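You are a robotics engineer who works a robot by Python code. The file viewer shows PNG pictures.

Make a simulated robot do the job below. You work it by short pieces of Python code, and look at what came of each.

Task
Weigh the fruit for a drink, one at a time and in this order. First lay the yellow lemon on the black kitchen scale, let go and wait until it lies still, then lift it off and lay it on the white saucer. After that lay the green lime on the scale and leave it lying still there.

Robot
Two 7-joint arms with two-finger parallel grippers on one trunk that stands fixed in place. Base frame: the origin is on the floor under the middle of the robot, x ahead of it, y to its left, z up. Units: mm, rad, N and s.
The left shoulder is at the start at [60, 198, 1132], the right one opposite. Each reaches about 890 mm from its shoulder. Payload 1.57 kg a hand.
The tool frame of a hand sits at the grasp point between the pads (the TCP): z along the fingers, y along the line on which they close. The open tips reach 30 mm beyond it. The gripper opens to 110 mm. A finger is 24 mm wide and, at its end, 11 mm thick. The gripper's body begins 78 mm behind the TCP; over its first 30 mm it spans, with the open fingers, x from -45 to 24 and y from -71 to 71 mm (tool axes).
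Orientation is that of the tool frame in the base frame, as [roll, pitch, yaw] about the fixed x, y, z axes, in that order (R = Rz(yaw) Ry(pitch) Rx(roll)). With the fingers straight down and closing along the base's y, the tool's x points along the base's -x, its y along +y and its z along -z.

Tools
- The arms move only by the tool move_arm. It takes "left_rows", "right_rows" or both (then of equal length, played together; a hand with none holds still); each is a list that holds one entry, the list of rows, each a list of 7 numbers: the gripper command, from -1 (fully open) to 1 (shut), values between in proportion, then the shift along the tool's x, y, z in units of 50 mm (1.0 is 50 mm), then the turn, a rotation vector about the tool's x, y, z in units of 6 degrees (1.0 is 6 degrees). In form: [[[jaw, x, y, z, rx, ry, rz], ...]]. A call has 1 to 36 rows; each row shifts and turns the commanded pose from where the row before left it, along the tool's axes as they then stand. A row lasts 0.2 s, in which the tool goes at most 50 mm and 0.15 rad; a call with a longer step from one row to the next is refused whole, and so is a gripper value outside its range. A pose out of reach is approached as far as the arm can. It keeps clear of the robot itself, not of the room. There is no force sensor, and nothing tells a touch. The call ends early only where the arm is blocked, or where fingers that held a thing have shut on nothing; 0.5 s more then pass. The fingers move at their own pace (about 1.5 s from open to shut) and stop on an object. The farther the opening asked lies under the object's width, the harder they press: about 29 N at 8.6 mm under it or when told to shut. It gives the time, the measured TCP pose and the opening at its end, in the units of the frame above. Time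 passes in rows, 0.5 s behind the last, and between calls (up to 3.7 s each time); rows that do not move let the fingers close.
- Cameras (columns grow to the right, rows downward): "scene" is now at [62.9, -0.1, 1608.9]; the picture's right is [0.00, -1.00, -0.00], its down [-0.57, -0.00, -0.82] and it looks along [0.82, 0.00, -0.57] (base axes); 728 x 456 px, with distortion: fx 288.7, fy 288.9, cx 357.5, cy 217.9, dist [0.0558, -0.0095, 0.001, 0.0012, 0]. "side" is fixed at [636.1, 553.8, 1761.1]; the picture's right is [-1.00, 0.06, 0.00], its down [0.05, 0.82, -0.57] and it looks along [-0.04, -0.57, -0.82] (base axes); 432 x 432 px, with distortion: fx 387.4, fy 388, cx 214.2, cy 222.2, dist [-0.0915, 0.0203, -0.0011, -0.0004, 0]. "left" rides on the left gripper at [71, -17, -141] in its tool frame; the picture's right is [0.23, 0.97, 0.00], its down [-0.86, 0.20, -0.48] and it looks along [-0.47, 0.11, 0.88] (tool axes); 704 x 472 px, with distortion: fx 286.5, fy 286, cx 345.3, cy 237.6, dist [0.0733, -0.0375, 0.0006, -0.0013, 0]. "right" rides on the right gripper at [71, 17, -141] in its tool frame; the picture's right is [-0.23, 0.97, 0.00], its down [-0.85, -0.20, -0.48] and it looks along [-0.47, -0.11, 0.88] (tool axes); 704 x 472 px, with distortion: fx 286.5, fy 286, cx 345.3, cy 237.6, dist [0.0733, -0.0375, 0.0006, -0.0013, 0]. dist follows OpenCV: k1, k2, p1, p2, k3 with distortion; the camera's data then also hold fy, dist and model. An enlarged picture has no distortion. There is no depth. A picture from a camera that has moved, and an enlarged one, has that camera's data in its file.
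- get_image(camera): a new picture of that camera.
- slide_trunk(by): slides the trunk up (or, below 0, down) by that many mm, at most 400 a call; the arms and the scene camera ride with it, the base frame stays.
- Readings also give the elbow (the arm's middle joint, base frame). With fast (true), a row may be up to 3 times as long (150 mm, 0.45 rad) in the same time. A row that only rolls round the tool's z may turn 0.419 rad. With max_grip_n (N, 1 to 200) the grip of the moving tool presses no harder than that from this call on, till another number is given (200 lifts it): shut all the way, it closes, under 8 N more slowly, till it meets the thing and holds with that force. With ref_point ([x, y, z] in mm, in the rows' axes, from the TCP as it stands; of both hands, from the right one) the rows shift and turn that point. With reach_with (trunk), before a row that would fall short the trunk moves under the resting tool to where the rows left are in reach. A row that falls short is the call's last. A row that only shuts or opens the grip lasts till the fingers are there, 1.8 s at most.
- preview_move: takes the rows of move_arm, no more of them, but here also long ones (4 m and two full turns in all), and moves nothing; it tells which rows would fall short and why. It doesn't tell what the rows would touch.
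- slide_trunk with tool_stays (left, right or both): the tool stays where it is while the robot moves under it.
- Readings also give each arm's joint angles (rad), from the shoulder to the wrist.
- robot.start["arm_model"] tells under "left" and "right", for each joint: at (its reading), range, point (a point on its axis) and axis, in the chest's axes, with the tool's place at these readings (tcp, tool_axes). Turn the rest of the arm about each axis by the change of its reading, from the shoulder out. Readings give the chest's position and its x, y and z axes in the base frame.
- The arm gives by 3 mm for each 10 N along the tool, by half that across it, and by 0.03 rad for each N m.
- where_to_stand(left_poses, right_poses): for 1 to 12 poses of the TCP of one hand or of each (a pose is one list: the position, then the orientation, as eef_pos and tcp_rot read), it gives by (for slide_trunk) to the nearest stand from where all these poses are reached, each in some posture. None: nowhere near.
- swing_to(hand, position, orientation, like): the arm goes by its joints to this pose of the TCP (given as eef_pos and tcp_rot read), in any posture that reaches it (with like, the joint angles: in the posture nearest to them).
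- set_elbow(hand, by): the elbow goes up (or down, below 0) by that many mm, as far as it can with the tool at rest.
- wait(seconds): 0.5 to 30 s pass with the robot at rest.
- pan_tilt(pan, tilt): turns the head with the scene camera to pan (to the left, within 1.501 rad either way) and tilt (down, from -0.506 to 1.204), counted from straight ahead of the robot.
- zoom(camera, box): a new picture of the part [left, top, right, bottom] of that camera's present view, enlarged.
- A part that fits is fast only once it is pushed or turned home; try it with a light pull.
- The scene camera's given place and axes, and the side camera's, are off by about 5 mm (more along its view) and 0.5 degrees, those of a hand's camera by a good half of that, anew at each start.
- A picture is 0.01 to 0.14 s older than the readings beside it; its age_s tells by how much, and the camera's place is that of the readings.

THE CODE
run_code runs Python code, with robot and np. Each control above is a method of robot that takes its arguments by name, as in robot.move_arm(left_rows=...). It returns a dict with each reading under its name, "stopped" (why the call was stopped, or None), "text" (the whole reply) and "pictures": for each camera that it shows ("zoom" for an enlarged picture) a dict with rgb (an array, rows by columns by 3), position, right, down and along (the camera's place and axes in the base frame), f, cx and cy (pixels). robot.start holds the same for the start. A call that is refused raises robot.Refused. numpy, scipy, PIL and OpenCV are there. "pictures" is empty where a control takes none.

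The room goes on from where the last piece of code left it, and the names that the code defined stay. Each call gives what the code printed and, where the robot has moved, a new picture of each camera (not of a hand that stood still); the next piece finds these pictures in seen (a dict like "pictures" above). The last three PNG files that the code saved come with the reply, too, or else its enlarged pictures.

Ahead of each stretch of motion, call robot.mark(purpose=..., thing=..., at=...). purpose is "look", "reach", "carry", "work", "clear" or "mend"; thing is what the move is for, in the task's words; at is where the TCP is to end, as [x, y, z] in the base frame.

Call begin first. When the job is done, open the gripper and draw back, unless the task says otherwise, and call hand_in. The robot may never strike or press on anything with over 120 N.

Request:
begin()

```text
The code runs in /workdir/runs/start0.
t: 0.0
left_eef_pos: [451.3, 283.2, 1164.6]
left_tcp_rot: [3.141, 0.003, 3.141]
left_gripper_width: 109.8
left_joint angles: [-1.025, 0.108, -1.054, 1.67, -0.26, 1.41, 0.014]
left_elbow: [113.9, 276.8, 1428.6]
right_eef_pos: [400.0, -407.2, 1120.9]
right_tcp_rot: [3.141, -0.003, -3.141]
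right_gripper_width: 110.2
right_joint angles: [0.269, -0.044, -0.059, 1.775, -0.346, 1.307, -0.255]
right_elbow: [79.5, -313.3, 1420.3]
trunk travel left (down, up): [-580.0, 10.0]
chest position: [1.6, 0.5, 1132.6]
chest axes: [[1.0, 0.0, -0.0011], [0.0, 1.0, 0.0003], [0.0011, -0.0003, 1.0]]
head pan, tilt: [0.003, 0.609]
at 0 s; pictures: scene, right, left, side
```

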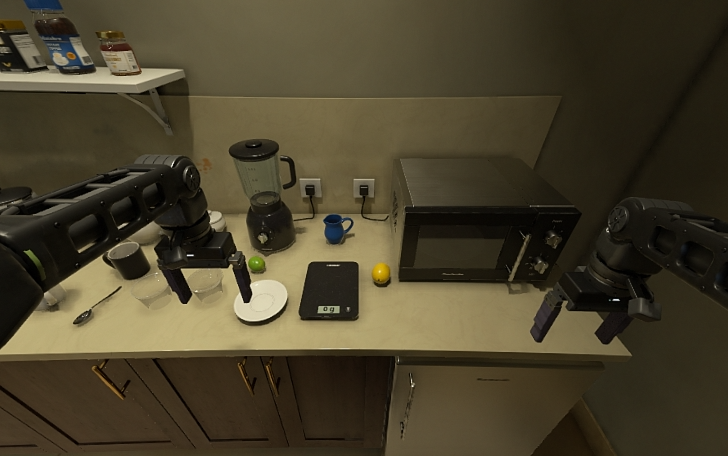

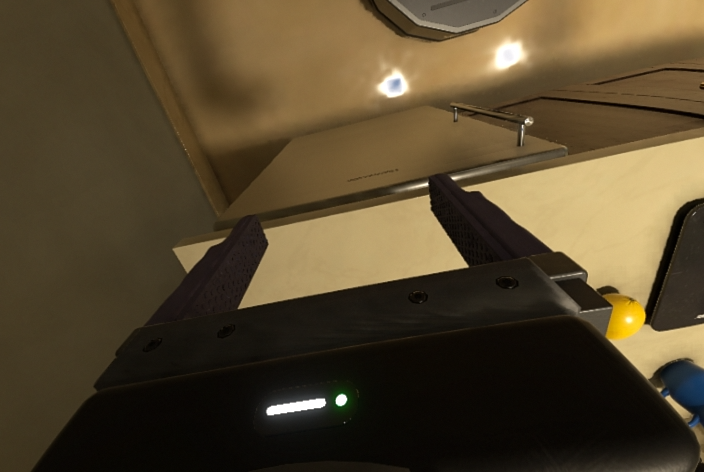

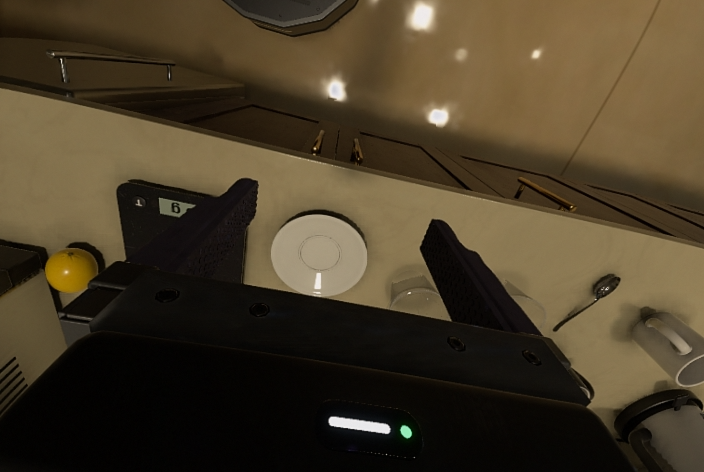

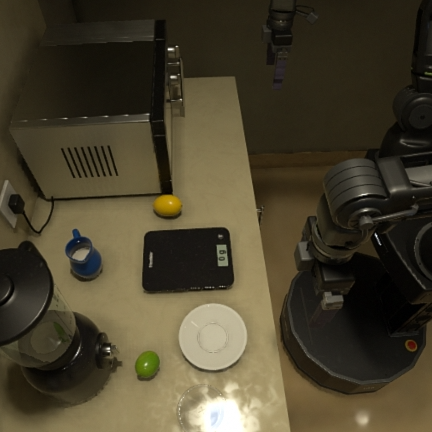

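```python
import cv2
from PIL import Image
S=robot.start
print(S.keys())
for k,v in S['pictures'].items():
    print(k,{a:(b if a!='rgb' else b.shape) for a,b in v.items()})
print(S['arm_model'])
z1=robot.zoom(camera='scene',box=[220,225,420,350])['pictures']['zoom']
z2=robot.zoom(camera='side',box=[100,180,270,400])['pictures']['zoom']
z3=robot.zoom(camera='left',box=[20,160,390,320])['pictures']['zoom']
for z in (z1,z2,z3): print({a:(b if a!='rgb' else b.shape) for a,b in z.items()})
```

```text
dict_keys(['stopped', 'text', 't', 'left_eef_pos', 'left_tcp_rot', 'left_gripper_width', 'left_joint angles', 'left_elbow', 'right_eef_pos', 'right_tcp_rot', 'right_gripper_width', 'right_joint angles', 'right_elbow', 'trunk travel left (down, up)', 'chest position', 'chest axes', 'head pan, tilt', 'pictures', 'arm_model'])
scene {'position': array([ 6.2900e+01, -1.0000e-01,  1.6089e+03]), 'right': array([ 3.7e-03, -1.0e+00, -3.0e-04]), 'down': array([-0.573 , -0.0019, -0.8195]), 'along': array([ 0.8195,  0.0032, -0.573 ]), 'f': 288.7, 'cx': 357.5, 'cy': 217.9, 'fy': 288.9, 'dist': array([ 0.0558, -0.0095,  0.001 ,  0.0012,  0.    ]), 'model': 'radial', 'age_s': 0.02, 'rgb': (456, 728, 3)}
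right {'position': array([ 329.7, -393.2, 1261.8]), 'right': array([2.272e-01, 9.739e-01, 6.000e-04]), 'down': array([ 0.856 , -0.2001,  0.4768]), 'along': array([ 0.4644, -0.1079, -0.879 ]), 'f': 286.5, 'cx': 345.3, 'cy': 237.6, 'fy': 286.0, 'dist': array([ 0.0733, -0.0375,  0.0006, -0.0013,  0.    ]), 'model': 'radial', 'age_s': 0.044, 'rgb': (472, 704, 3)}
left {'position': array([ 379.8,  264.9, 1306.6]), 'right': array([-2.276e-01,  9.737e-01,  4.000e-04]), 'down': array([0.854 , 0.1994, 0.4806]), 'along': array([ 0.4679,  0.1098, -0.8769]), 'f': 286.5, 'cx': 345.3, 'cy': 237.6, 'fy': 286.0, 'dist': array([ 0.0733, -0.0375,  0.0006, -0.0013,  0.    ]), 'model': 'radial', 'age_s': 0.049, 'rgb': (472, 704, 3)}
side {'position': array([ 636.1,  553.8, 1761.1]), 'right': array([-0.9981,  0.0617,  0.    ]), 'down': array([ 0.0508,  0.8223, -0.5668]), 'along': array([-0.035 , -0.5657, -0.8238]), 'f': 387.4, 'cx': 214.2, 'cy': 222.2, 'fy': 388.0, 'dist': array([-0.0915,  0.0203, -0.0011, -0.0004,  0.    ]), 'model': 'radial', 'age_s': 0.089, 'rgb': (432, 432, 3)}
{'left': {'at': [-1.02416, 0.10804, -1.05418, 1.67098, -0.25988, 1.40988, 0.01414], 'range': [[-2.25147, 2.25147], [-1.46608, 2.05949], [-2.56563, 2.56563], [0.03491, 2.56563], [-2.86234, 2.86234], [-1.41372, 1.41372], [-3.00197, 3.00197]], 'point': [[58.9, 143.7, -150.3], [58.7, 198.7, 0.3], [63.8, 222.3, 89.5], [111.7, 277.6, 295.5], [223.1, 285.4, 313.1], [448.1, 282.3, 277.5], [448.4, 282.4, 207.5]], 'axis': [[-0.001, 0.3432, 0.9393], [0.8545, 0.4883, -0.1774], [-0.055, -0.2546, -0.9655], [-0.0271, 0.967, -0.2534], [-0.9876, 0.0133, 0.1563], [0.0135, 0.9999, 0.0004], [-0.0039, -0.0004, 1.0]], 'slides': [False, False, False, False, False, False, False], 'tcp': [449.1, 282.4, 34.5], 'tool_axes': [[-1.0, -0.0006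, -0.0039], [-0.0006, 1.0, 0.0004], [0.0039, 0.0004, -1.0]]}, 'right': {'at': [0.26843, -0.04294, -0.05969, 1.77483, -0.34558, 1.30812, -0.25482], 'range': [[-2.25147, 2.25147], [-1.46608, 2.05949], [-2.56563, 2.56563], [0.03491, 2.56563], [-2.86234, 2.86234], [-1.41372, 1.41372], [-3.00197, 3.00197]], 'point': [[58.9, -143.2, -150.2], [58.7, -198.1, 0.4], [54.8, -228.8, 87.4], [79.8, -311.7, 288.1], [185.4, -351.8, 293.2], [398.4, -407.3, 234.3], [398.5, -407.3, 164.3]], 'axis': [[0.001, 0.3426, -0.9395], [0.2649, 0.9058, 0.3307], [-0.0424, -0.3316, 0.9425], [0.3218, 0.8885, 0.3271], [0.9348, -0.2434, -0.2586], [0.252, 0.9677, 0.0], [0.0011, -0.0003, -1.0]], 'slides': [False, False, False, False, False, False, False], 'tcp': [398.7, -407.4, -8.7], 'tool_axes': [[-1.0, -0.0001, -0.0011], [-0.0001, 1.0, -0.0003], [0.0011, -0.0003, -1.0]]}}
{'position': array([ 6.2900e+01, -1.0000e-01,  1.6089e+03]), 'right': array([ 3.7e-03, -1.0e+00, -3.0e-04]), 'down': array([-0.573 , -0.0019, -0.8195]), 'along': array([ 0.8195,  0.0032, -0.573 ]), 'f': 1059.3, 'cx': 499.3, 'cy': -25.2, 'age_s': 0.02, 'rgb': (453, 728, 3)}
{'position': array([ 636.1,  553.8, 1761.1]), 'right': array([-0.9981,  0.0617,  0.    ]), 'down': array([ 0.0508,  0.8223, -0.5668]), 'along': array([-0.035 , -0.5657, -0.8238]), 'f': 743.3, 'cx': 273.7, 'cy': 81.4, 'age_s': 0.089, 'rgb': (432, 432, 3)}
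{'position': array([ 379.8,  264.9, 1306.6]), 'right': array([-2.276e-01,  9.737e-01,  4.000e-04]), 'down': array([0.854 , 0.1994, 0.4806]), 'along': array([ 0.4679,  0.1098, -0.8769]), 'f': 562.9, 'cx': 616.3, 'cy': 232.1, 'age_s': 0.049, 'rgb': (474, 704, 3)}
at 0 s; pictures: 002_zoom.png, 003_zoom.png, 004_zoom.png
```

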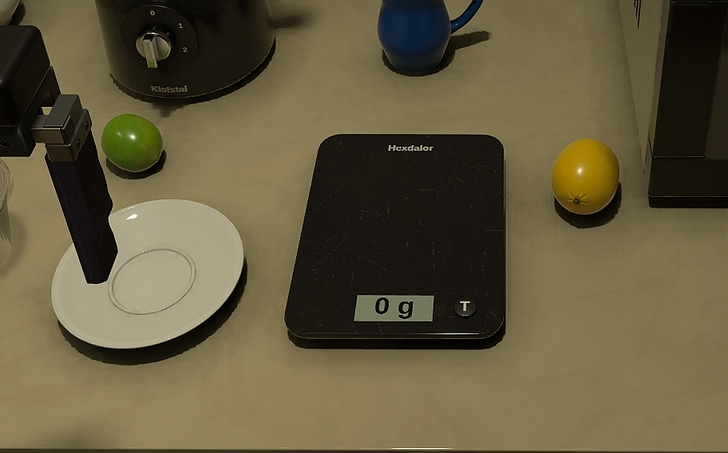

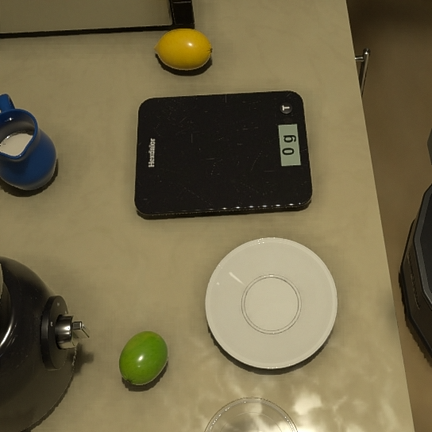

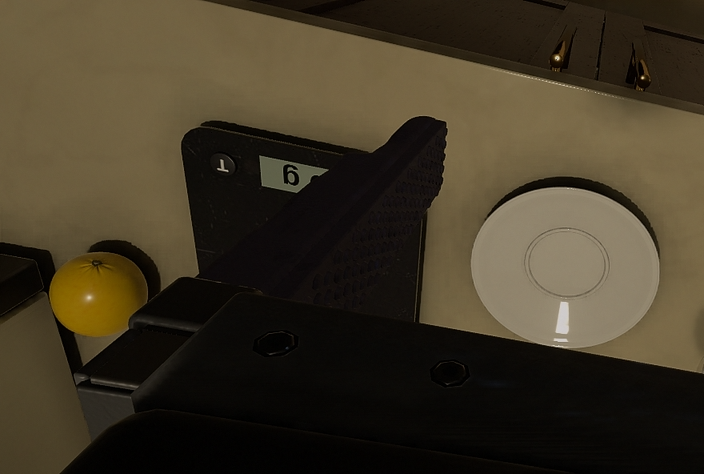

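```python
def ray(c,uv):
    u,v=uv
    if 'dist' in c:
        K=np.array([[c['f'],0,c['cx']],[0,c['fy'],c['cy']],[0,0,1.]])
        x,y=cv2.undistortPoints(np.array([[[u,v]]],float),K,np.array(c['dist']))[0,0]
    else:
        x,y=(u-c['cx'])/c['f'],(v-c['cy'])/c.get('fy',c['f'])
    d=x*np.array(c['right'])+y*np.array(c['down'])+np.array(c['along'])
    return np.array(c['position'],float),d/np.linalg.norm(d)
def tri(*obs):
    A=np.zeros((3,3));b=np.zeros(3);rs=[]
    for c,uv in obs:
        o,d=ray(c,uv);M=np.eye(3)-np.outer(d,d);A+=M;b+=M@o;rs.append((o,M))
    p=np.linalg.solve(A,b)
    return p.round(1),[round(float(np.linalg.norm(M@(p-o))),1) for o,M in rs]
def onz(c,uv,z):
    o,d=ray(c,uv);return (o+d*(z-o[2])/d[2]).round(1)
def proj(c,p):
    q=np.array(p,float)-c['position'];x,y,z=q@c['right'],q@c['down'],q@c['along']
    if 'dist' in c:
        K=np.array([[c['f'],0,c['cx']],[0,c['fy'],c['cy']],[0,0,1.]])
        return cv2.projectPoints(np.array([[x,y,z]]),np.zeros(3),np.zeros(3),K,np.array(c['dist']))[0][0,0]
    return np.array([c['cx']+c['f']*x/z,c['cy']+c['f']*y/z])
np.set_printoptions(suppress=True,precision=3)
print('lemon',tri((z1,(586,176)),(z2,(184,49)),(z3,(98,295))))
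print('lime',tri((z1,(132,143)),(z2,(143.5,358))))
print('T',tri((z1,(465,306)),(z2,(286.5,109)),(z3,(222,164))))
print('disp corner',tri((z1,(433,321)),(z2,(297.5,124)),(z3,(259,155))))
print('disp corner',tri((z1,(434,295.5)),(z2,(278,125)),(z3,(262,186))))
print('logo',tri((z1,(410,148)),(z2,(152,153))))
print('saucer ring',tri((z1,(152,281)),(z2,(271.5,304)),(z3,(567,262))))
print('saucer rim',tri((z1,(148,274)),(z2,(271.5,303)),(z3,(565,267))))
za=robot.zoom(camera='scene',box=[360,250,420,295])['pictures']['zoom']
zb=robot.zoom(camera='side',box=[130,165,210,245])['pictures']['zoom']
zc=robot.zoom(camera='side',box=[105,325,185,405])['pictures']['zoom']
```

```text
lemon (array([721.3, -73.6, 938.6]), [3.1, 0.7, 3.1])
lime (array([763.4, 336.8, 931.6]), [0.1, 0.1])
T (array([587.1,  28.4, 932.4]), [1.5, 1.3, 2.4])
disp corner (array([574.6,  52.6, 931. ]), [1.7, 0.7, 2.3])
disp corner (array([599.5,  52.7, 930.2]), [2.3, 0.2, 2.2])
logo (array([762.1,  83.5, 928.1]), [0.6, 0.6])
saucer ring (array([622. , 281.9, 917.2]), [1.4, 0.4, 1.7])
saucer rim (array([621.9, 282.6, 925.4]), [1.9, 1.2, 2.9])
at 0 s; pictures: 005_zoom.png, 006_zoom.png, 007_zoom.png
```

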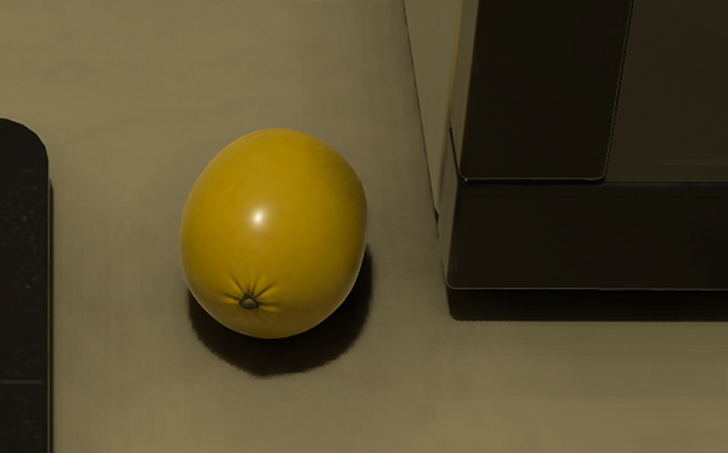

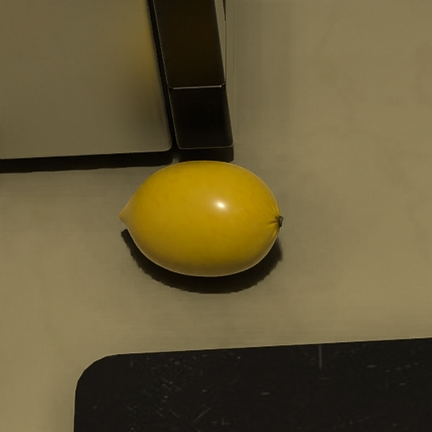

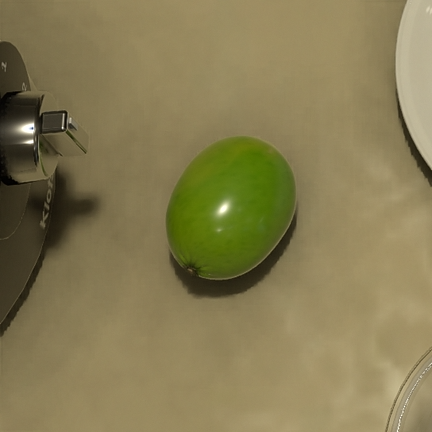

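```python
P=S['pictures'];sc=P['scene'];sd=P['side']
print('lemon c',tri((za,(273,233)),(zb,(203,218))))
print('lemon stem',tri((za,(249,301)),(zb,(280,222)),(z3,(97,264))))
print('lemon tip',onz(zb,(119,216),938),onz(zb,(280,222),938))
for c,w,p in ((za,183,[721,-74,938]),(zb,115,[721,-74,938]),(zc,115,[763,337,932])):
    print('w',w/c['f']*((np.array(p)-c['position'])@c['along']))
print('lime',onz(zc,(231,208),932),onz(zc,(192,270),932),onz(zc,(273,145),932))
print('mw bottom corner',tri((za,(448,287)),(zb,(233,147))))
print('mw door corner',tri((za,(463,180)),(zb,(223,87))))
print('mw top front corner',tri((sc,(406,208)),(sd,(163,122))))
print('knob',tri((z1,(153,50)),(zc,(75,135))))
zd=robot.zoom(camera='scene',box=[350,140,500,300])['pictures']['zoom']
ze=robot.zoom(camera='side',box=[0,0,230,230])['pictures']['zoom']
zf=robot.zoom(camera='scene',box=[190,130,340,290])['pictures']['zoom']
```

```text
lemon c (array([721.4, -73.6, 935.4]), [1.7, 1.7])
lemon stem (array([683.7, -62.2, 946.8]), [2.5, 0.2, 2.7])
lemon tip [763.6 -77.3 938. ] [684.  -68.6 938. ]
w 57.701149615896746
w 56.952432389559185
w 46.518759327510466
lime [763.4 337.  932. ] [777.9 360.  932. ] [747.  312.9 932. ]
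mw bottom corner (array([ 707.9, -127.6,  924.7]), [0.9, 0.9])
mw door corner (array([ 708.8, -128.7,  970.5]), [1.0, 1.0])
mw top front corner (array([ 710.3, -124.4, 1184.3]), [4.6, 4.6])
knob (array([815.3, 321.4, 996.4]), [2.2, 2.2])
at 0 s; pictures: 008_zoom.png, 009_zoom.png, 010_zoom.png
```

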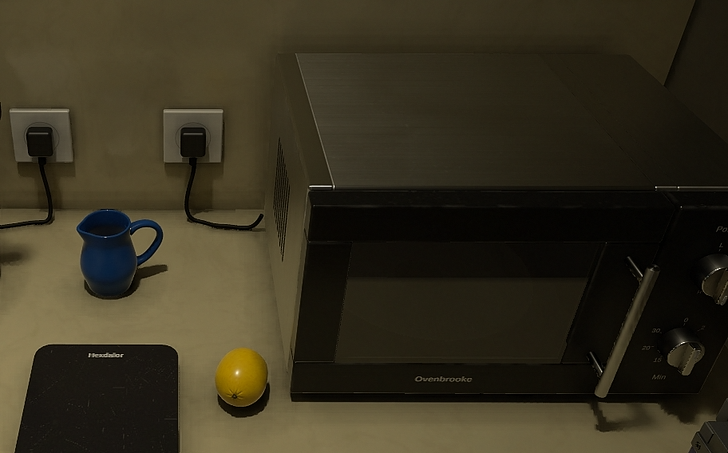

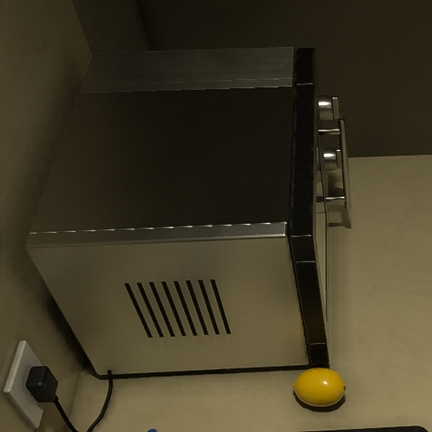

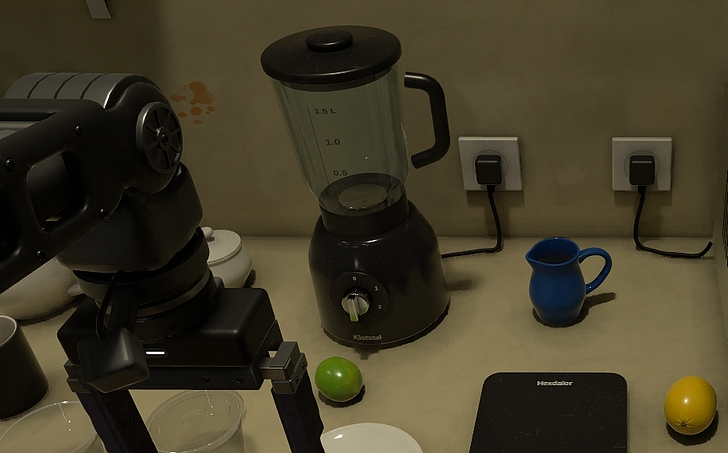

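```python
zg=robot.zoom(camera='left',box=[0,220,150,320])['pictures']['zoom']
zh=robot.zoom(camera='right',box=[560,265,704,361])['pictures']['zoom']
zi=robot.zoom(camera='scene',box=[227,242,287,287])['pictures']['zoom']
from scipy.optimize import least_squares
from scipy.spatial.transform import Rotation as Rot
def contour(c,kind,seed=None):
    hsv=cv2.cvtColor(np.ascontiguousarray(c['rgb']),cv2.COLOR_RGB2HSV)
    h,s,v=[hsv[...,i].astype(int) for i in range(3)]
    m=((h>=14)&(h<=30)&(s>165)&(v>45)) if kind=='lemon' else ((h>=30)&(h<=60)&(s>140)&(v>28))
    m=cv2.morphologyEx(m.astype(np.uint8),cv2.MORPH_OPEN,np.ones((3,3),np.uint8))
    cs,_=cv2.findContours(m,cv2.RETR_EXTERNAL,cv2.CHAIN_APPROX_NONE)
    k=max(cs,key=cv2.contourArea)
    return k[:,0,:].astype(float)
def axis(yaw,el): return np.array([np.cos(yaw)*np.cos(el),np.sin(yaw)*np.cos(el),np.sin(el)])
def fit(obs,x0,sig=4.,n=60):
    R=[]
    for c,pts in obs:
        pts=pts[np.linspace(0,len(pts)-1,min(n,len(pts))).astype(int)]
        R.append((np.array(c['position'],float),np.array([ray(c,p)[1] for p in pts])))
    def res(x):
        a=axis(x[3],x[4]);M=np.eye(3)/x[6]+np.outer(a,a)*(1/x[5]-1/x[6]);out=[]
        for i,(o,D) in enumerate(R):
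            off=x[7+3*i:10+3*i]
            oo=M@(o+off-x[:3]);DD=D@M;DD/=np.linalg.norm(DD,axis=1)[:,None]
            out.append((np.linalg.norm(np.cross(DD,oo),axis=1)-1)*x[6]);out.append(off/sig*0.5)
        return np.concatenate(out)
    r=least_squares(res,np.r_[x0,np.zeros(3*len(R))],loss='soft_l1',f_scale=0.5)
    x=r.x
    print('centre',x[:3].round(1),'yaw,el',np.degrees(x[3:5]).round(1),'a,b',x[5:7].round(1),'offs',x[7:].round(1),'rms',np.sqrt(np.mean(r.fun**2)).round(2))
    return x
xl=fit([(c,contour(c,'lemon')) for c in (za,zb,zg)],[721,-74,937,-0.2,0,38,28])
xg=fit([(c,contour(c,'lime')) for c in (zi,zc)],[763,337,932,1.0,0,29,23])
ims=[]
for c,k in ((zg,'lemon'),(zh,'lemon'),(zi,'lime')):
    im=c['rgb'].copy()
    for p in contour(c,k).astype(int): im[p[1],p[0]]=(255,0,0)
    ims.append(cv2.resize(im,(704,460)))
Image.fromarray(np.vstack(ims)).save('a.png')
g1=robot.zoom(camera='scene',box=[510,190,700,350])['pictures']['zoom']
g2=robot.zoom(camera='side',box=[260,150,430,320])['pictures']['zoom']
def bright(im,g=0.55): return (255*(im/255.)**g).astype(np.uint8)
Image.fromarray(bright(g1['rgb'])).save('b.png');Image.fromarray(bright(g2['rgb'])).resize((864,864)).save('c.png')
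```

```text
centre [718.4 -71.  942.7] yaw,el [-14.4  -8.4] a,b [38.3 28.1] offs [ 4.9  0.7  0.3 -3.2  0.1  0.8 -0.6 -0.8 -1.1] rms 0.62
centre [762.2 336.1 934.6] yaw,el [57.7 11.4] a,b [28.1 23.4] offs [ 1.2  0.4 -1.  -1.2 -0.4  1. ] rms 0.4
at 0 s; pictures: a.png, b.png, c.png
```

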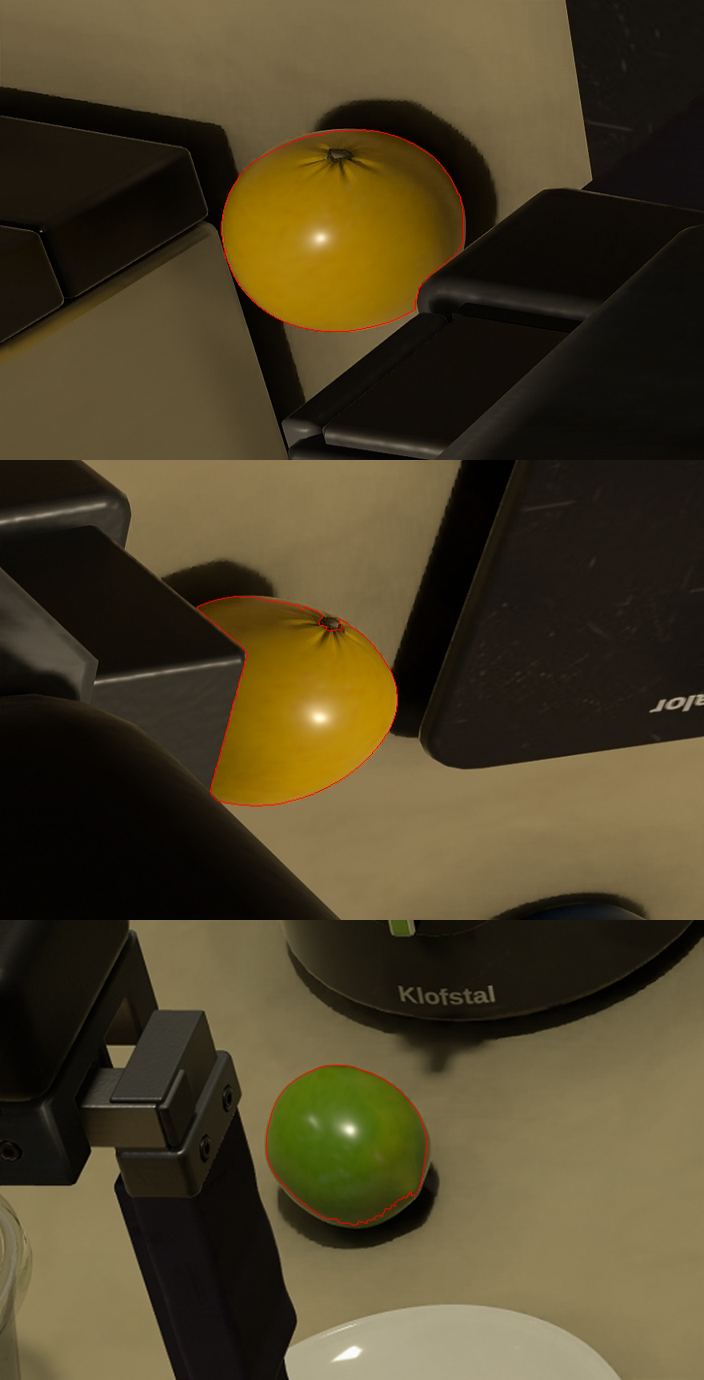

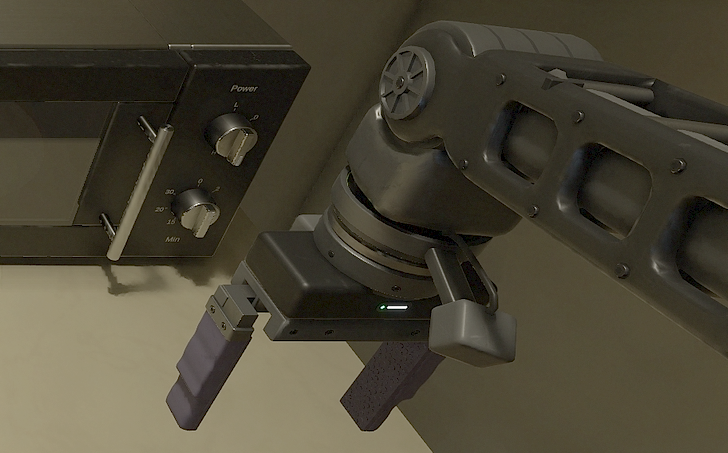

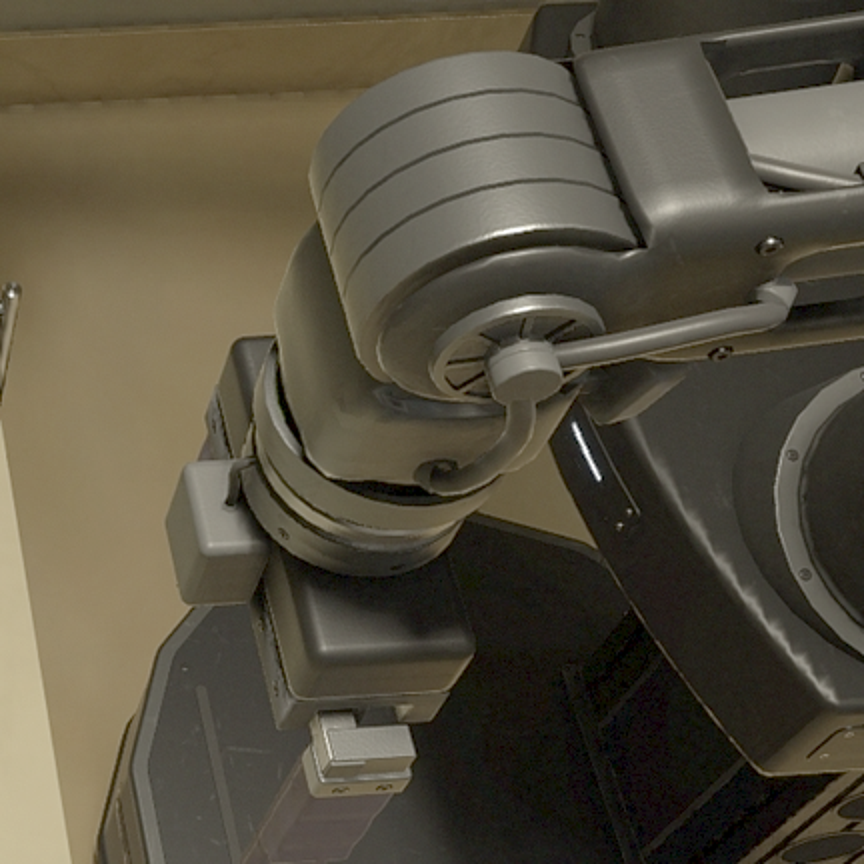

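```python
from scipy.spatial.transform import Slerp
from scipy.interpolate import BSpline
R0=np.diag([-1.,1,-1])
def ori(yaw,pitch,roll=0):
    return Rot.from_euler('z',yaw,degrees=True).as_matrix()@Rot.from_euler('x',roll,degrees=True).as_matrix()@Rot.from_euler('y',-pitch,degrees=True).as_matrix()@R0
def meas(r): return np.array(r['left_eef_pos'],float),Rot.from_euler('xyz',r['left_tcp_rot']).as_matrix()
def jaw(w): return float(np.clip(1-2*w/110,-1,1))
def path(p0,Ra,ctrl,Rb,n,j0,j1=None,rot_span=(0,1),jaw_span=(0,1)):
    pts=np.array([p0]+list(ctrl),float);k=min(2,len(pts)-1)
    t=np.r_[np.zeros(k),np.linspace(0,1,len(pts)-k+1),np.ones(k)]
    C=BSpline(t,pts,k)(np.linspace(0,1,500));L=np.r_[0,np.cumsum(np.linalg.norm(np.diff(C,axis=0),axis=1))]
    sl=Slerp([0,1],Rot.from_matrix([Ra,Rb]));out=[]
    if j1 is None:j1=j0
    for i in range(1,n+1):
        s=(1-np.cos(np.pi*i/n))/2
        p=np.array([np.interp(s*L[-1],L,C[:,a]) for a in range(3)])
        sr=np.clip((s-rot_span[0])/(rot_span[1]-rot_span[0]),0,1);sj=np.clip((s-jaw_span[0])/(jaw_span[1]-jaw_span[0]),0,1)
        out.append((p,sl(sr).as_matrix(),j0+(j1-j0)*sj))
    return out
def rows_of(p,R,poses):
    rows=[]
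    for q,Q,j in poses:
        rows.append([float(j)]+list(map(float,R.T@(q-p)/50))+list(map(float,Rot.from_matrix(R.T@Q).as_rotvec(degrees=True)/6)))
        p,R=q,Q
    return rows
def fk(r):
    m=S['arm_model']['left'];q=np.array(r['left_joint angles'])-m['at']
    p=np.array(m['tcp']);A=np.array(m['tool_axes']).T
    for i in range(6,-1,-1):
        a=np.array(m['axis'][i]);Q=Rot.from_rotvec(a/np.linalg.norm(a)*q[i]).as_matrix();o=np.array(m['point'][i])
        p=o+Q@(p-o);A=Q@A
    C=np.array(r['chest axes']).T
    return np.array(r['chest position'])+C@p,C@A
cmd=meas(S);print(cmd,fk(S))
def go(poses,**kw):
    global cmd,last
    last=robot.move_arm(left_rows=[rows_of(*cmd,poses)],**kw)
    cmd=poses[-1][:2]
    p,R=meas(last)
    print(last['text']);print('cmd',cmd[0],'err',p-cmd[0],'rot err deg',Rot.from_matrix(R@cmd[1].T).as_rotvec(degrees=True))
    return last
lemon=np.array([720.,-72,939]);RL=ori(-12,38)
pre=lemon-RL[:,2]*(12+75)
ps=path(*cmd,[pre-RL[:,2]*70,pre],RL,15,-1,jaw(71),rot_span=(0,0.9),jaw_span=(0.1,0.8))
rw=np.array(rows_of(*cmd,ps));print(np.linalg.norm(rw[:,1:4],axis=1),np.linalg.norm(rw[:,4:],axis=1))
print(np.array([p[0] for p in ps]).round())
RG=ori(52,38)
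more=[(lemon-RL[:,2]*12,RL,0),(np.array([675,83,970.]),ori(-5,38),0),(np.array([615,282,955.]),ori(10,38),0),(np.array([730,300,1010.]),RG,0),(np.array([757,329,945.]),RG,0),(np.array([675,83,966.]),ori(30,38),0)]
print(robot.preview_move(left_rows=[rows_of(*cmd,ps+more)])['text'])
```

```text
(array([ 451.3,  283.2, 1164.6]), array([[-1.   ,  0.001,  0.003],
       [ 0.001,  1.   ,  0.001],
       [-0.003,  0.001, -1.   ]])) (array([ 451.023,  282.638, 1167.145]), array([[-1.   ,  0.   ,  0.004],
       [ 0.   ,  1.   ,  0.001],
       [-0.004,  0.001, -1.   ]]))
[0.097 0.285 0.462 0.618 0.747 0.844 0.904 0.924 0.904 0.844 0.747 0.618
 0.461 0.285 0.096] [0.08  0.237 0.383 0.513 0.62  0.7   0.75  0.767 0.75  0.7   0.62  0.48
 0.    0.    0.   ]
[[ 453.  279. 1163.]
 [ 460.  267. 1160.]
 [ 470.  247. 1153.]
 [ 484.  221. 1145.]
 [ 501.  189. 1135.]
 [ 520.  154. 1123.]
 [ 541.  116. 1109.]
 [ 563.   78. 1095.]
 [ 585.   41. 1080.]
 [ 606.    8. 1064.]
 [ 626.  -20. 1049.]
 [ 643.  -41. 1034.]
 [ 656.  -54. 1021.]
 [ 665.  -60. 1011.]
 [ 668.  -61. 1008.]]
every row is in reach
at 0 s; pictures: scene, side
```

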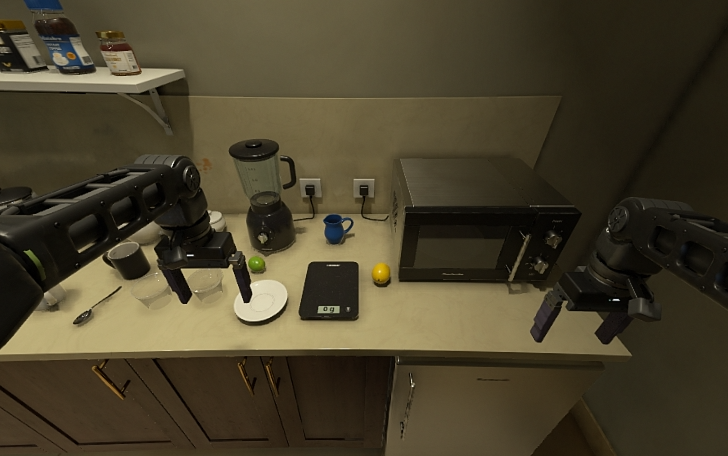

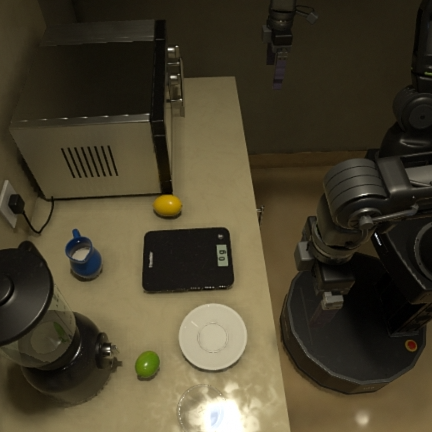

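```python
Z=lambda cam,box: robot.zoom(camera=cam,box=box)['pictures']['zoom']
ref={'sc_scale':Z('scene',[275,255,385,324]),'sc_saucer':Z('scene',[220,275,304,328]),'sd_scale':Z('side',[135,205,245,315]),'sd_saucer':Z('side',[170,295,255,380]),
     'l_saucer':Z('left',[245,203,395,303]),'l_scale':Z('left',[105,170,255,270])}
robot.mark(purpose='reach',thing='yellow lemon',at=(lemon-RL[:,2]*12).tolist())
r1=go(ps)
```

```text
t: 4.1
left_eef_pos: [667.0, -61.2, 1008.6]
left_tcp_rot: [3.137, 0.663, 2.929]
left_gripper_width: 70.8
left_joint angles: [-0.929, 0.92, -0.656, 1.517, 0.044, 0.34, 0.251]
left_elbow: [235.4, 71.8, 1355.7]
right_eef_pos: [401.2, -410.0, 1120.9]
right_tcp_rot: [3.139, -0.003, -3.141]
right_gripper_width: 110.2
right_joint angles: [0.269, -0.044, -0.059, 1.773, -0.346, 1.311, -0.255]
right_elbow: [83.1, -312.0, 1417.8]
left joints allow a turn about the tool's z of: [4.014, -3.491]
trunk travel left (down, up): [-580.0, 10.0]
chest position: [2.6, -1.9, 1131.2]
chest axes: [[1.0, 0.0, -0.0015], [0.0, 1.0, 0.0012], [0.0015, -0.0012, 1.0]]
head pan, tilt: [0.003, 0.609]
cmd [ 667.608  -60.864 1007.557] err [-0.608 -0.336  1.043] rot err deg [ 0.205 -0.031 -0.019]
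at 4 s; pictures: scene, left, side, 021_zoom.png, 022_zoom.png, 023_zoom.png
```

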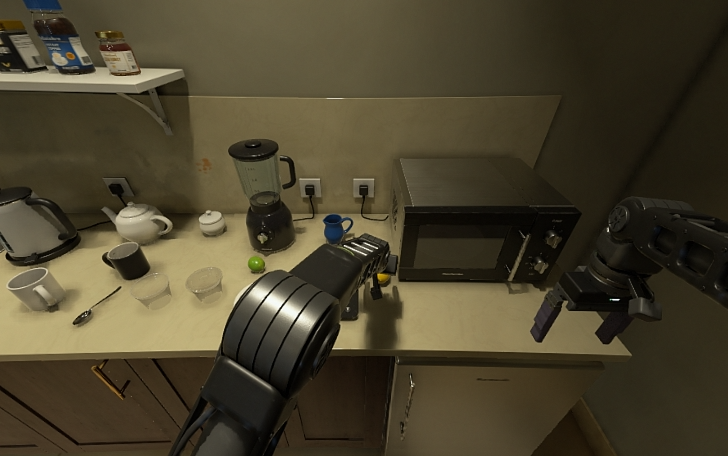

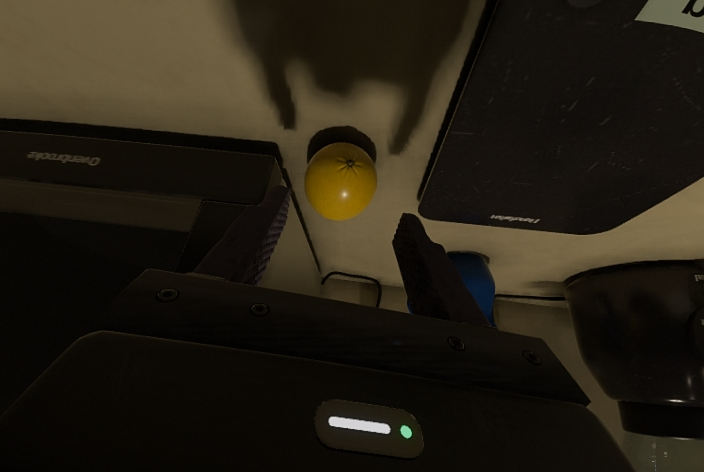

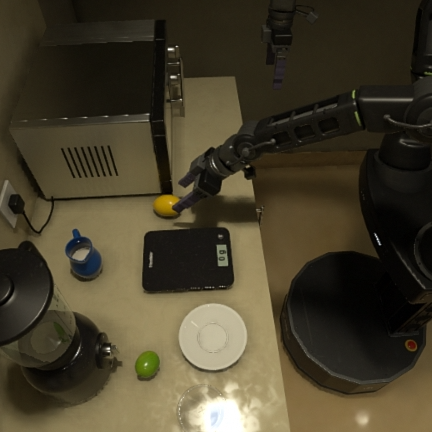

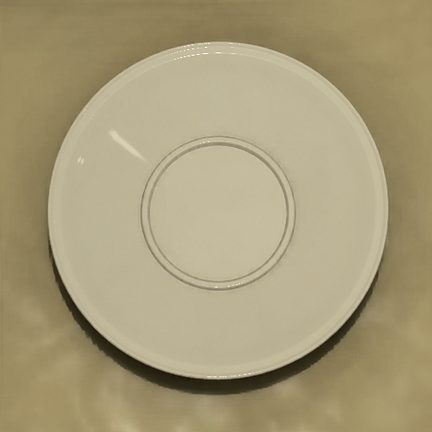

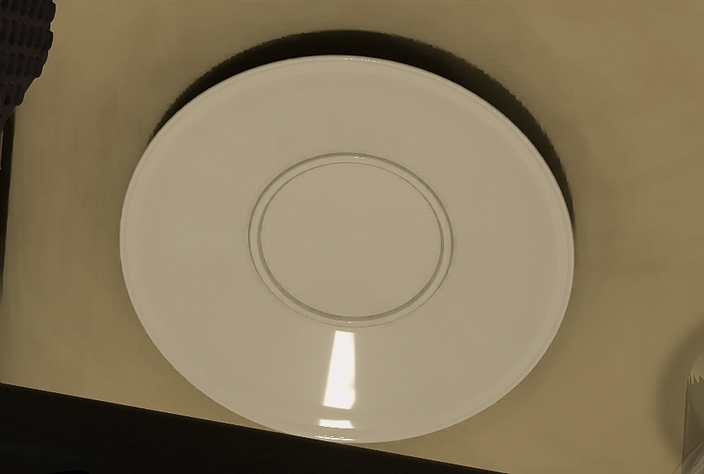

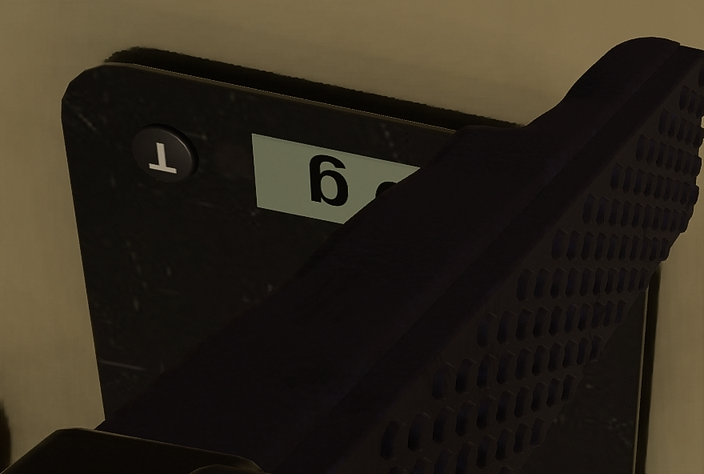

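```python
L1=seen['left']
h1=Z('left',[235,115,445,256]);h2=Z('left',[554,0,704,100]);h3=Z('left',[400,160,600,260])
s1=Z('side',[140,130,260,250])
Image.fromarray(bright(h1['rgb'],0.6)).resize((1408,948)).save('a.png')
Image.fromarray(np.vstack([bright(h2['rgb'],0.7),bright(h3['rgb'],0.7)])).save('b.png')
Image.fromarray(bright(s1['rgb'],0.6)).resize((864,864)).save('c.png')
print(h1['rgb'].shape,h2['rgb'].shape,h3['rgb'].shape)
xl=fit([(c,contour(c,'lemon')) for c in (za,zb,zg,h1)],[721,-74,937,-0.2,0,38,28])
p,R=meas(r1)
for sy in(-1,1):
    for x in (12,-12):
        print(sy,x,proj(h1,p+R@[x,sy*35.4,30])*2,proj(h1,p+R@[x,sy*46.4,30])*2)
```

```text
(474, 704, 3) (474, 704, 3) (474, 704, 3)
centre [717.7 -72.1 942.9] yaw,el [-14.   -8.1] a,b [38.2 28.1] offs [ 4.  -0.3  0.7 -3.9 -1.   1.1 -1.6 -1.6 -0.6  1.5  3.9 -1.2] rms 0.55
-1 12 [391.638 434.352] [270.675 407.35 ]
-1 -12 [355.767 669.624] [241.831 645.763]
1 12 [1132.328  599.692] [1241.846  624.139]
1 -12 [1055.469  816.159] [1159.225  837.888]
at 4 s; pictures: a.png, b.png, c.png
```

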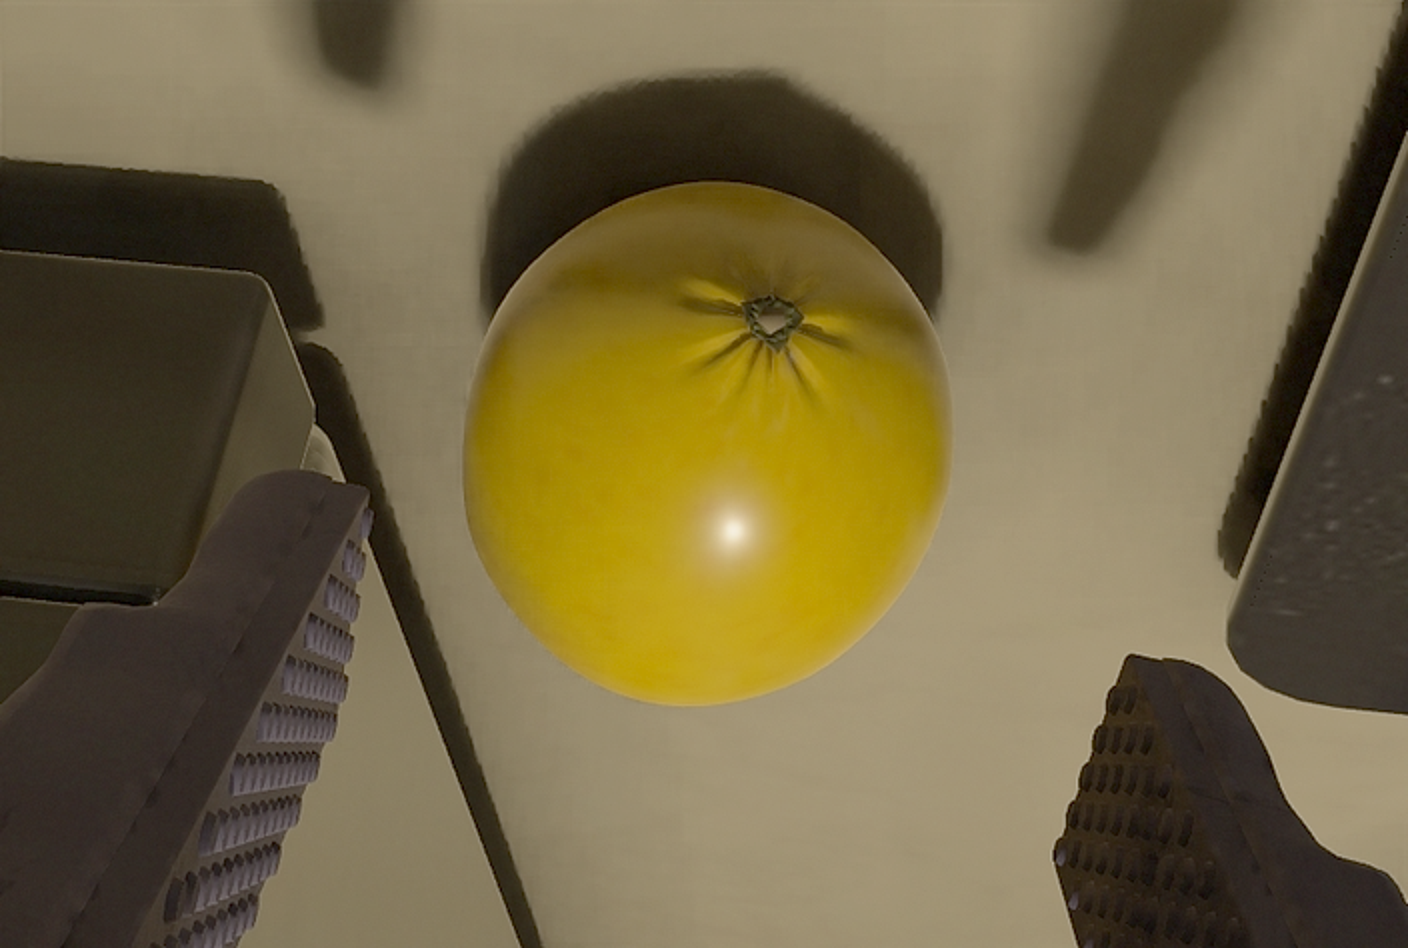

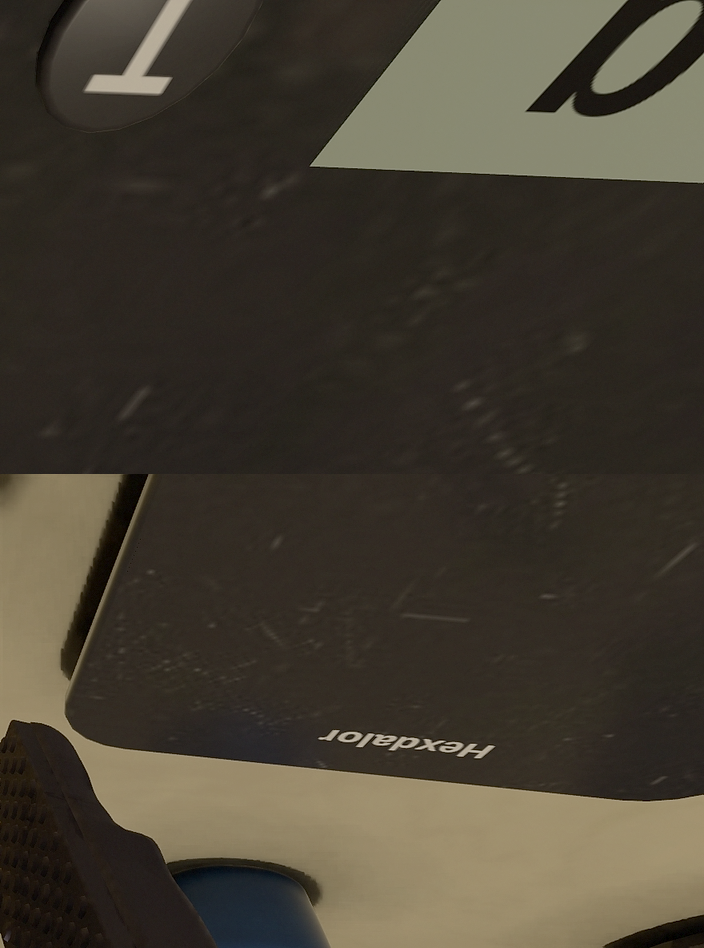

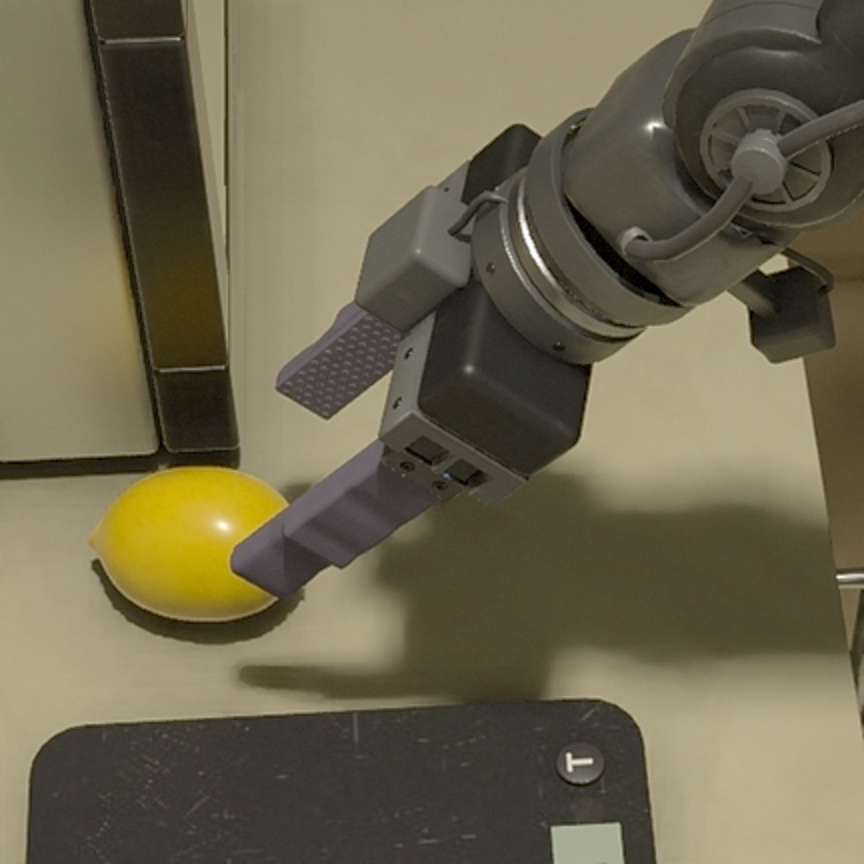

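```python
k=474/460
# views: name -> (mount group, pose id)
OBS={
'stem':[('scene',0,za,(249,301)),('side',0,zb,(281,222)),('left',0,zg,(340,155*k)),('right',0,zh,(330,163*k)),('left',1,h1,(386,160))],
'dfr':[('scene',0,z1,(434,295.5)),('side',0,s1,(275.5,413)),('left',0,ref['l_scale'],(257,206)),('left',1,h2,(310,165))],
'dnr':[('scene',0,z1,(433,321)),('side',0,s1,(310.5,411.5)),('left',0,ref['l_scale'],(252,133))],
'T':[('scene',0,z1,(465,302)),('side',0,s1,(284,381)),('left',0,ref['l_scale'],(163,170)),('left',1,h2,(127,84))],
'logo':[('scene',0,z1,(410.5,148)),('side',0,z2,(152,153)),('left',1,h3,(407,269))],
'mw1':[('scene',0,za,(448,287)),('side',0,zb,(232,147)),('left',1,h1,(131,137.5)),('left',0,zg,(190,150*k))],
'mw2':[('side',0,zb,(176,149)),('left',1,h1,(157.5,205)),('left',0,zg,(207,215*k))],
'ring':[('scene',0,z1,(152,281)),('side',0,ref['sd_saucer'],(218.5,212.5)),('left',0,ref['l_saucer'],(351,239.5))],
'rim':[('side',0,ref['sd_saucer'],(218.5,207)),('left',0,ref['l_saucer'],(348,249))],
}
del OBS['rim']
TOOL=[(1,(-1,-1),'side',0,s1,(138.5,193)),(1,(1,-1),'side',0,s1,(163.5,209)),(1,(1,-1),'left',1,h1,(184,243.5)),(1,(1,1),'left',1,h1,(564,327.5)),(1,(-1,1),'left',1,h1,(530,424))]
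POSE={1:((meas(r1)[0]+cmd[0])/2,Slerp([0,1],Rot.from_matrix([meas(r1)[1],cmd[1]]))(0.5).as_matrix(),70.8)}
def corr(c,e):
    A=np.array([c['right'],c['down'],c['along']]).T;B=A@Rot.from_rotvec(e[3:]).as_matrix()
    d=dict(c);d.update(position=c['position']+A@e[:3],right=B[:,0],down=B[:,1],along=B[:,2]);return d
def BA():
    global E,PT
    names=list(OBS);groups=['scene','side','left','right'];poses=sorted({(g,i) for v in OBS.values() for g,i,_,_ in v if g=='left'})
    sg={'scene':[3,3,5,.006,.006,.006],'side':[3,3,5,.006,.006,.006],'left':[2,2,3,.004,.004,.004],'right':[2,2,3,.005,.005,.005]}
    x0=np.concatenate([tri(*[(c,uv) for _,_,c,uv in OBS[n]])[0] for n in names]+[np.zeros(6*(len(groups)+len(poses))+3)])
    def un(x):
        pt={n:x[3*i:3*i+3] for i,n in enumerate(names)};o=3*len(names);e={}
        for g in groups: e[g]=x[o:o+6]*sg[g];o+=6
        for q in poses: e[q]=x[o:o+6]*[.8,.8,.8,.0025,.0025,.0025];o+=6
        return pt,e,np.array([10.5,1,29.5])+x[o:]*[1.5,1,0.7]
    def res(x):
        pt,e,f=un(x);r=[x[3*len(names):]]
        def one(p,g,i,c,uv):
            cc=corr(c,e[g]+e.get((g,i),0));return (proj(cc,p)-uv)/c['f']*((p-cc['position'])@cc['along'])/0.6
        for n in names:
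            for o in OBS[n]: r.append(one(pt[n],*o))
        for pi,(sx,sy),*o in TOOL:
            p,R,w=POSE[pi];r.append(one(p+R@[sx*f[0],sy*(w/2+f[1]),f[2]],*o))
        return np.concatenate(r)
    s=least_squares(res,x0,loss='soft_l1',f_scale=2);PT,E,f=un(s.x)
    for n in names:print(n,PT[n].round(1))
    for g in E:print(g,E[g][:3].round(1),np.degrees(E[g][3:]).round(2))
    print('finger',f,'rms',np.sqrt(np.mean(s.fun**2)),'max',np.abs(s.fun).max())
BA()
CC=lambda c,g,i=None: corr(c,E[g]+E.get((g,i),0))
xl=fit([(CC(c,g,i),contour(c,'lemon')) for c,g,i in ((za,'scene',0),(zb,'side',0),(zg,'left',0),(h1,'left',1))],[721,-74,937,-0.2,0,38,28],sig=1)
p,R,_=POSE[1];hc=CC(h1,'left',1)
for uv in [(368,487),(300,470),(245,487),(195,560),(155,603),(85,607),(40,680),(0,705),(1128,655),(1230,690),(1280,810),(1330,855),(1385,870)]:
    o,d=ray(hc,np.array(uv)/2);o=R.T@(o-p);d=R.T@d;print(uv,(o+d*(11-o[0])/d[0]).round(1))
```

```text
stem [680.9 -65.2 944.8]
dfr [596.8  50.2 928.2]
dnr [572.7  50.3 928.3]
T [589.   25.6 930.7]
logo [760.2  81.  928.3]
mw1 [ 706.2 -130.1  924.7]
mw2 [ 734.5 -131.5  923.9]
ring [620.2 280.2 915.2]
scene [ 0.9  0.4 -2.4] [-0.    0.1  -0.12]
side [0.6 0.1 1.8] [0.07 0.1  0.14]
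left [ 1.3 -2.9  0.1] [ 0.25 -0.1   0.09]
right [ 0.9 -0.5 -1.7] [ 0.06  0.25 -0.1 ]
('left', 0) [-0.1 -0.1 -0.2] [ 0.02 -0.04 -0.01]
('left', 1) [ 0.3 -0.3  0.2] [0.07 0.   0.05]
finger [11.066  1.175 29.505] rms 0.4299315036789555 max 1.4716781300873536
centre [717.  -75.2 938.2] yaw,el [-14.   -7.5] a,b [38.3 28.3] offs [ 0.4 -0.   0.1 -2.2  0.2  0.2 -0.1 -0.5  0.   0.8  0.3 -0.3] rms 0.55
(368, 487) [ 11.  -36.3  30.2]
(300, 470) [ 11.  -42.6  30.8]
(245, 487) [ 11.  -46.   23.7]
(195, 560) [ 11.  -46.    5.6]
(155, 603) [ 11.  -46.7  -3.9]
(85, 607) [ 11.  -51.   -7.1]
(40, 680) [ 11.  -50.3 -19.8]
(0, 705) [ 11.  -51.4 -24.4]
(1128, 655) [11.  36.5 29.2]
(1230, 690) [11.  45.9 25.8]
(1280, 810) [11.  44.4  1.1]
(1330, 855) [11.  46.9 -5.5]
(1385, 870) [11.  51.3 -6.2]
at 4 s; pictures: none, as the robot has not moved
```

```python
lemon=np.array([717.,-75.0,938.2])
g=lemon-RL[:,2]*14.5
robot.mark(purpose='reach',thing='yellow lemon',at=g.tolist())
ps=path(*cmd,[g],RL,7,jaw(71))+[(g,RL,1.0)]
r2=go(ps,max_grip_n=14)
h4=Z('left',[235,135,445,276]);s2=Z('side',[130,165,210,245])
Image.fromarray(bright(h4['rgb'],0.6)).save('a.png')
Image.fromarray(bright(np.hstack([zb['rgb'],s2['rgb']]),0.6)).save('b.png')
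```

```text
t: 7.3
left_eef_pos: [707.3, -72.4, 950.8]
left_tcp_rot: [3.14, 0.659, 2.93]
left_gripper_width: 54.8
left_joint angles: [-0.789, 1.11, -0.585, 1.304, 0.066, 0.333, 0.243]
left_elbow: [281.2, 56.1, 1297.3]
right_eef_pos: [401.3, -410.0, 1120.9]
right_tcp_rot: [3.139, -0.003, -3.141]
right_gripper_width: 110.2
right_joint angles: [0.269, -0.044, -0.059, 1.773, -0.346, 1.311, -0.255]
right_elbow: [83.1, -312.0, 1417.8]
left joints allow a turn about the tool's z of: [4.014, -3.491]
trunk travel left (down, up): [-580.0, 10.0]
chest position: [2.8, -1.9, 1131.2]
chest axes: [[1.0, 0.0, -0.0017], [0.0, 1.0, 0.0013], [0.0017, -0.0013, 1.0]]
head pan, tilt: [0.003, 0.609]
cmd [708.268 -73.144 949.626] err [-0.968  0.744  1.174] rot err deg [ 0.121  0.222 -0.067]
at 7 s; pictures: scene, left, side, a.png, b.png
```

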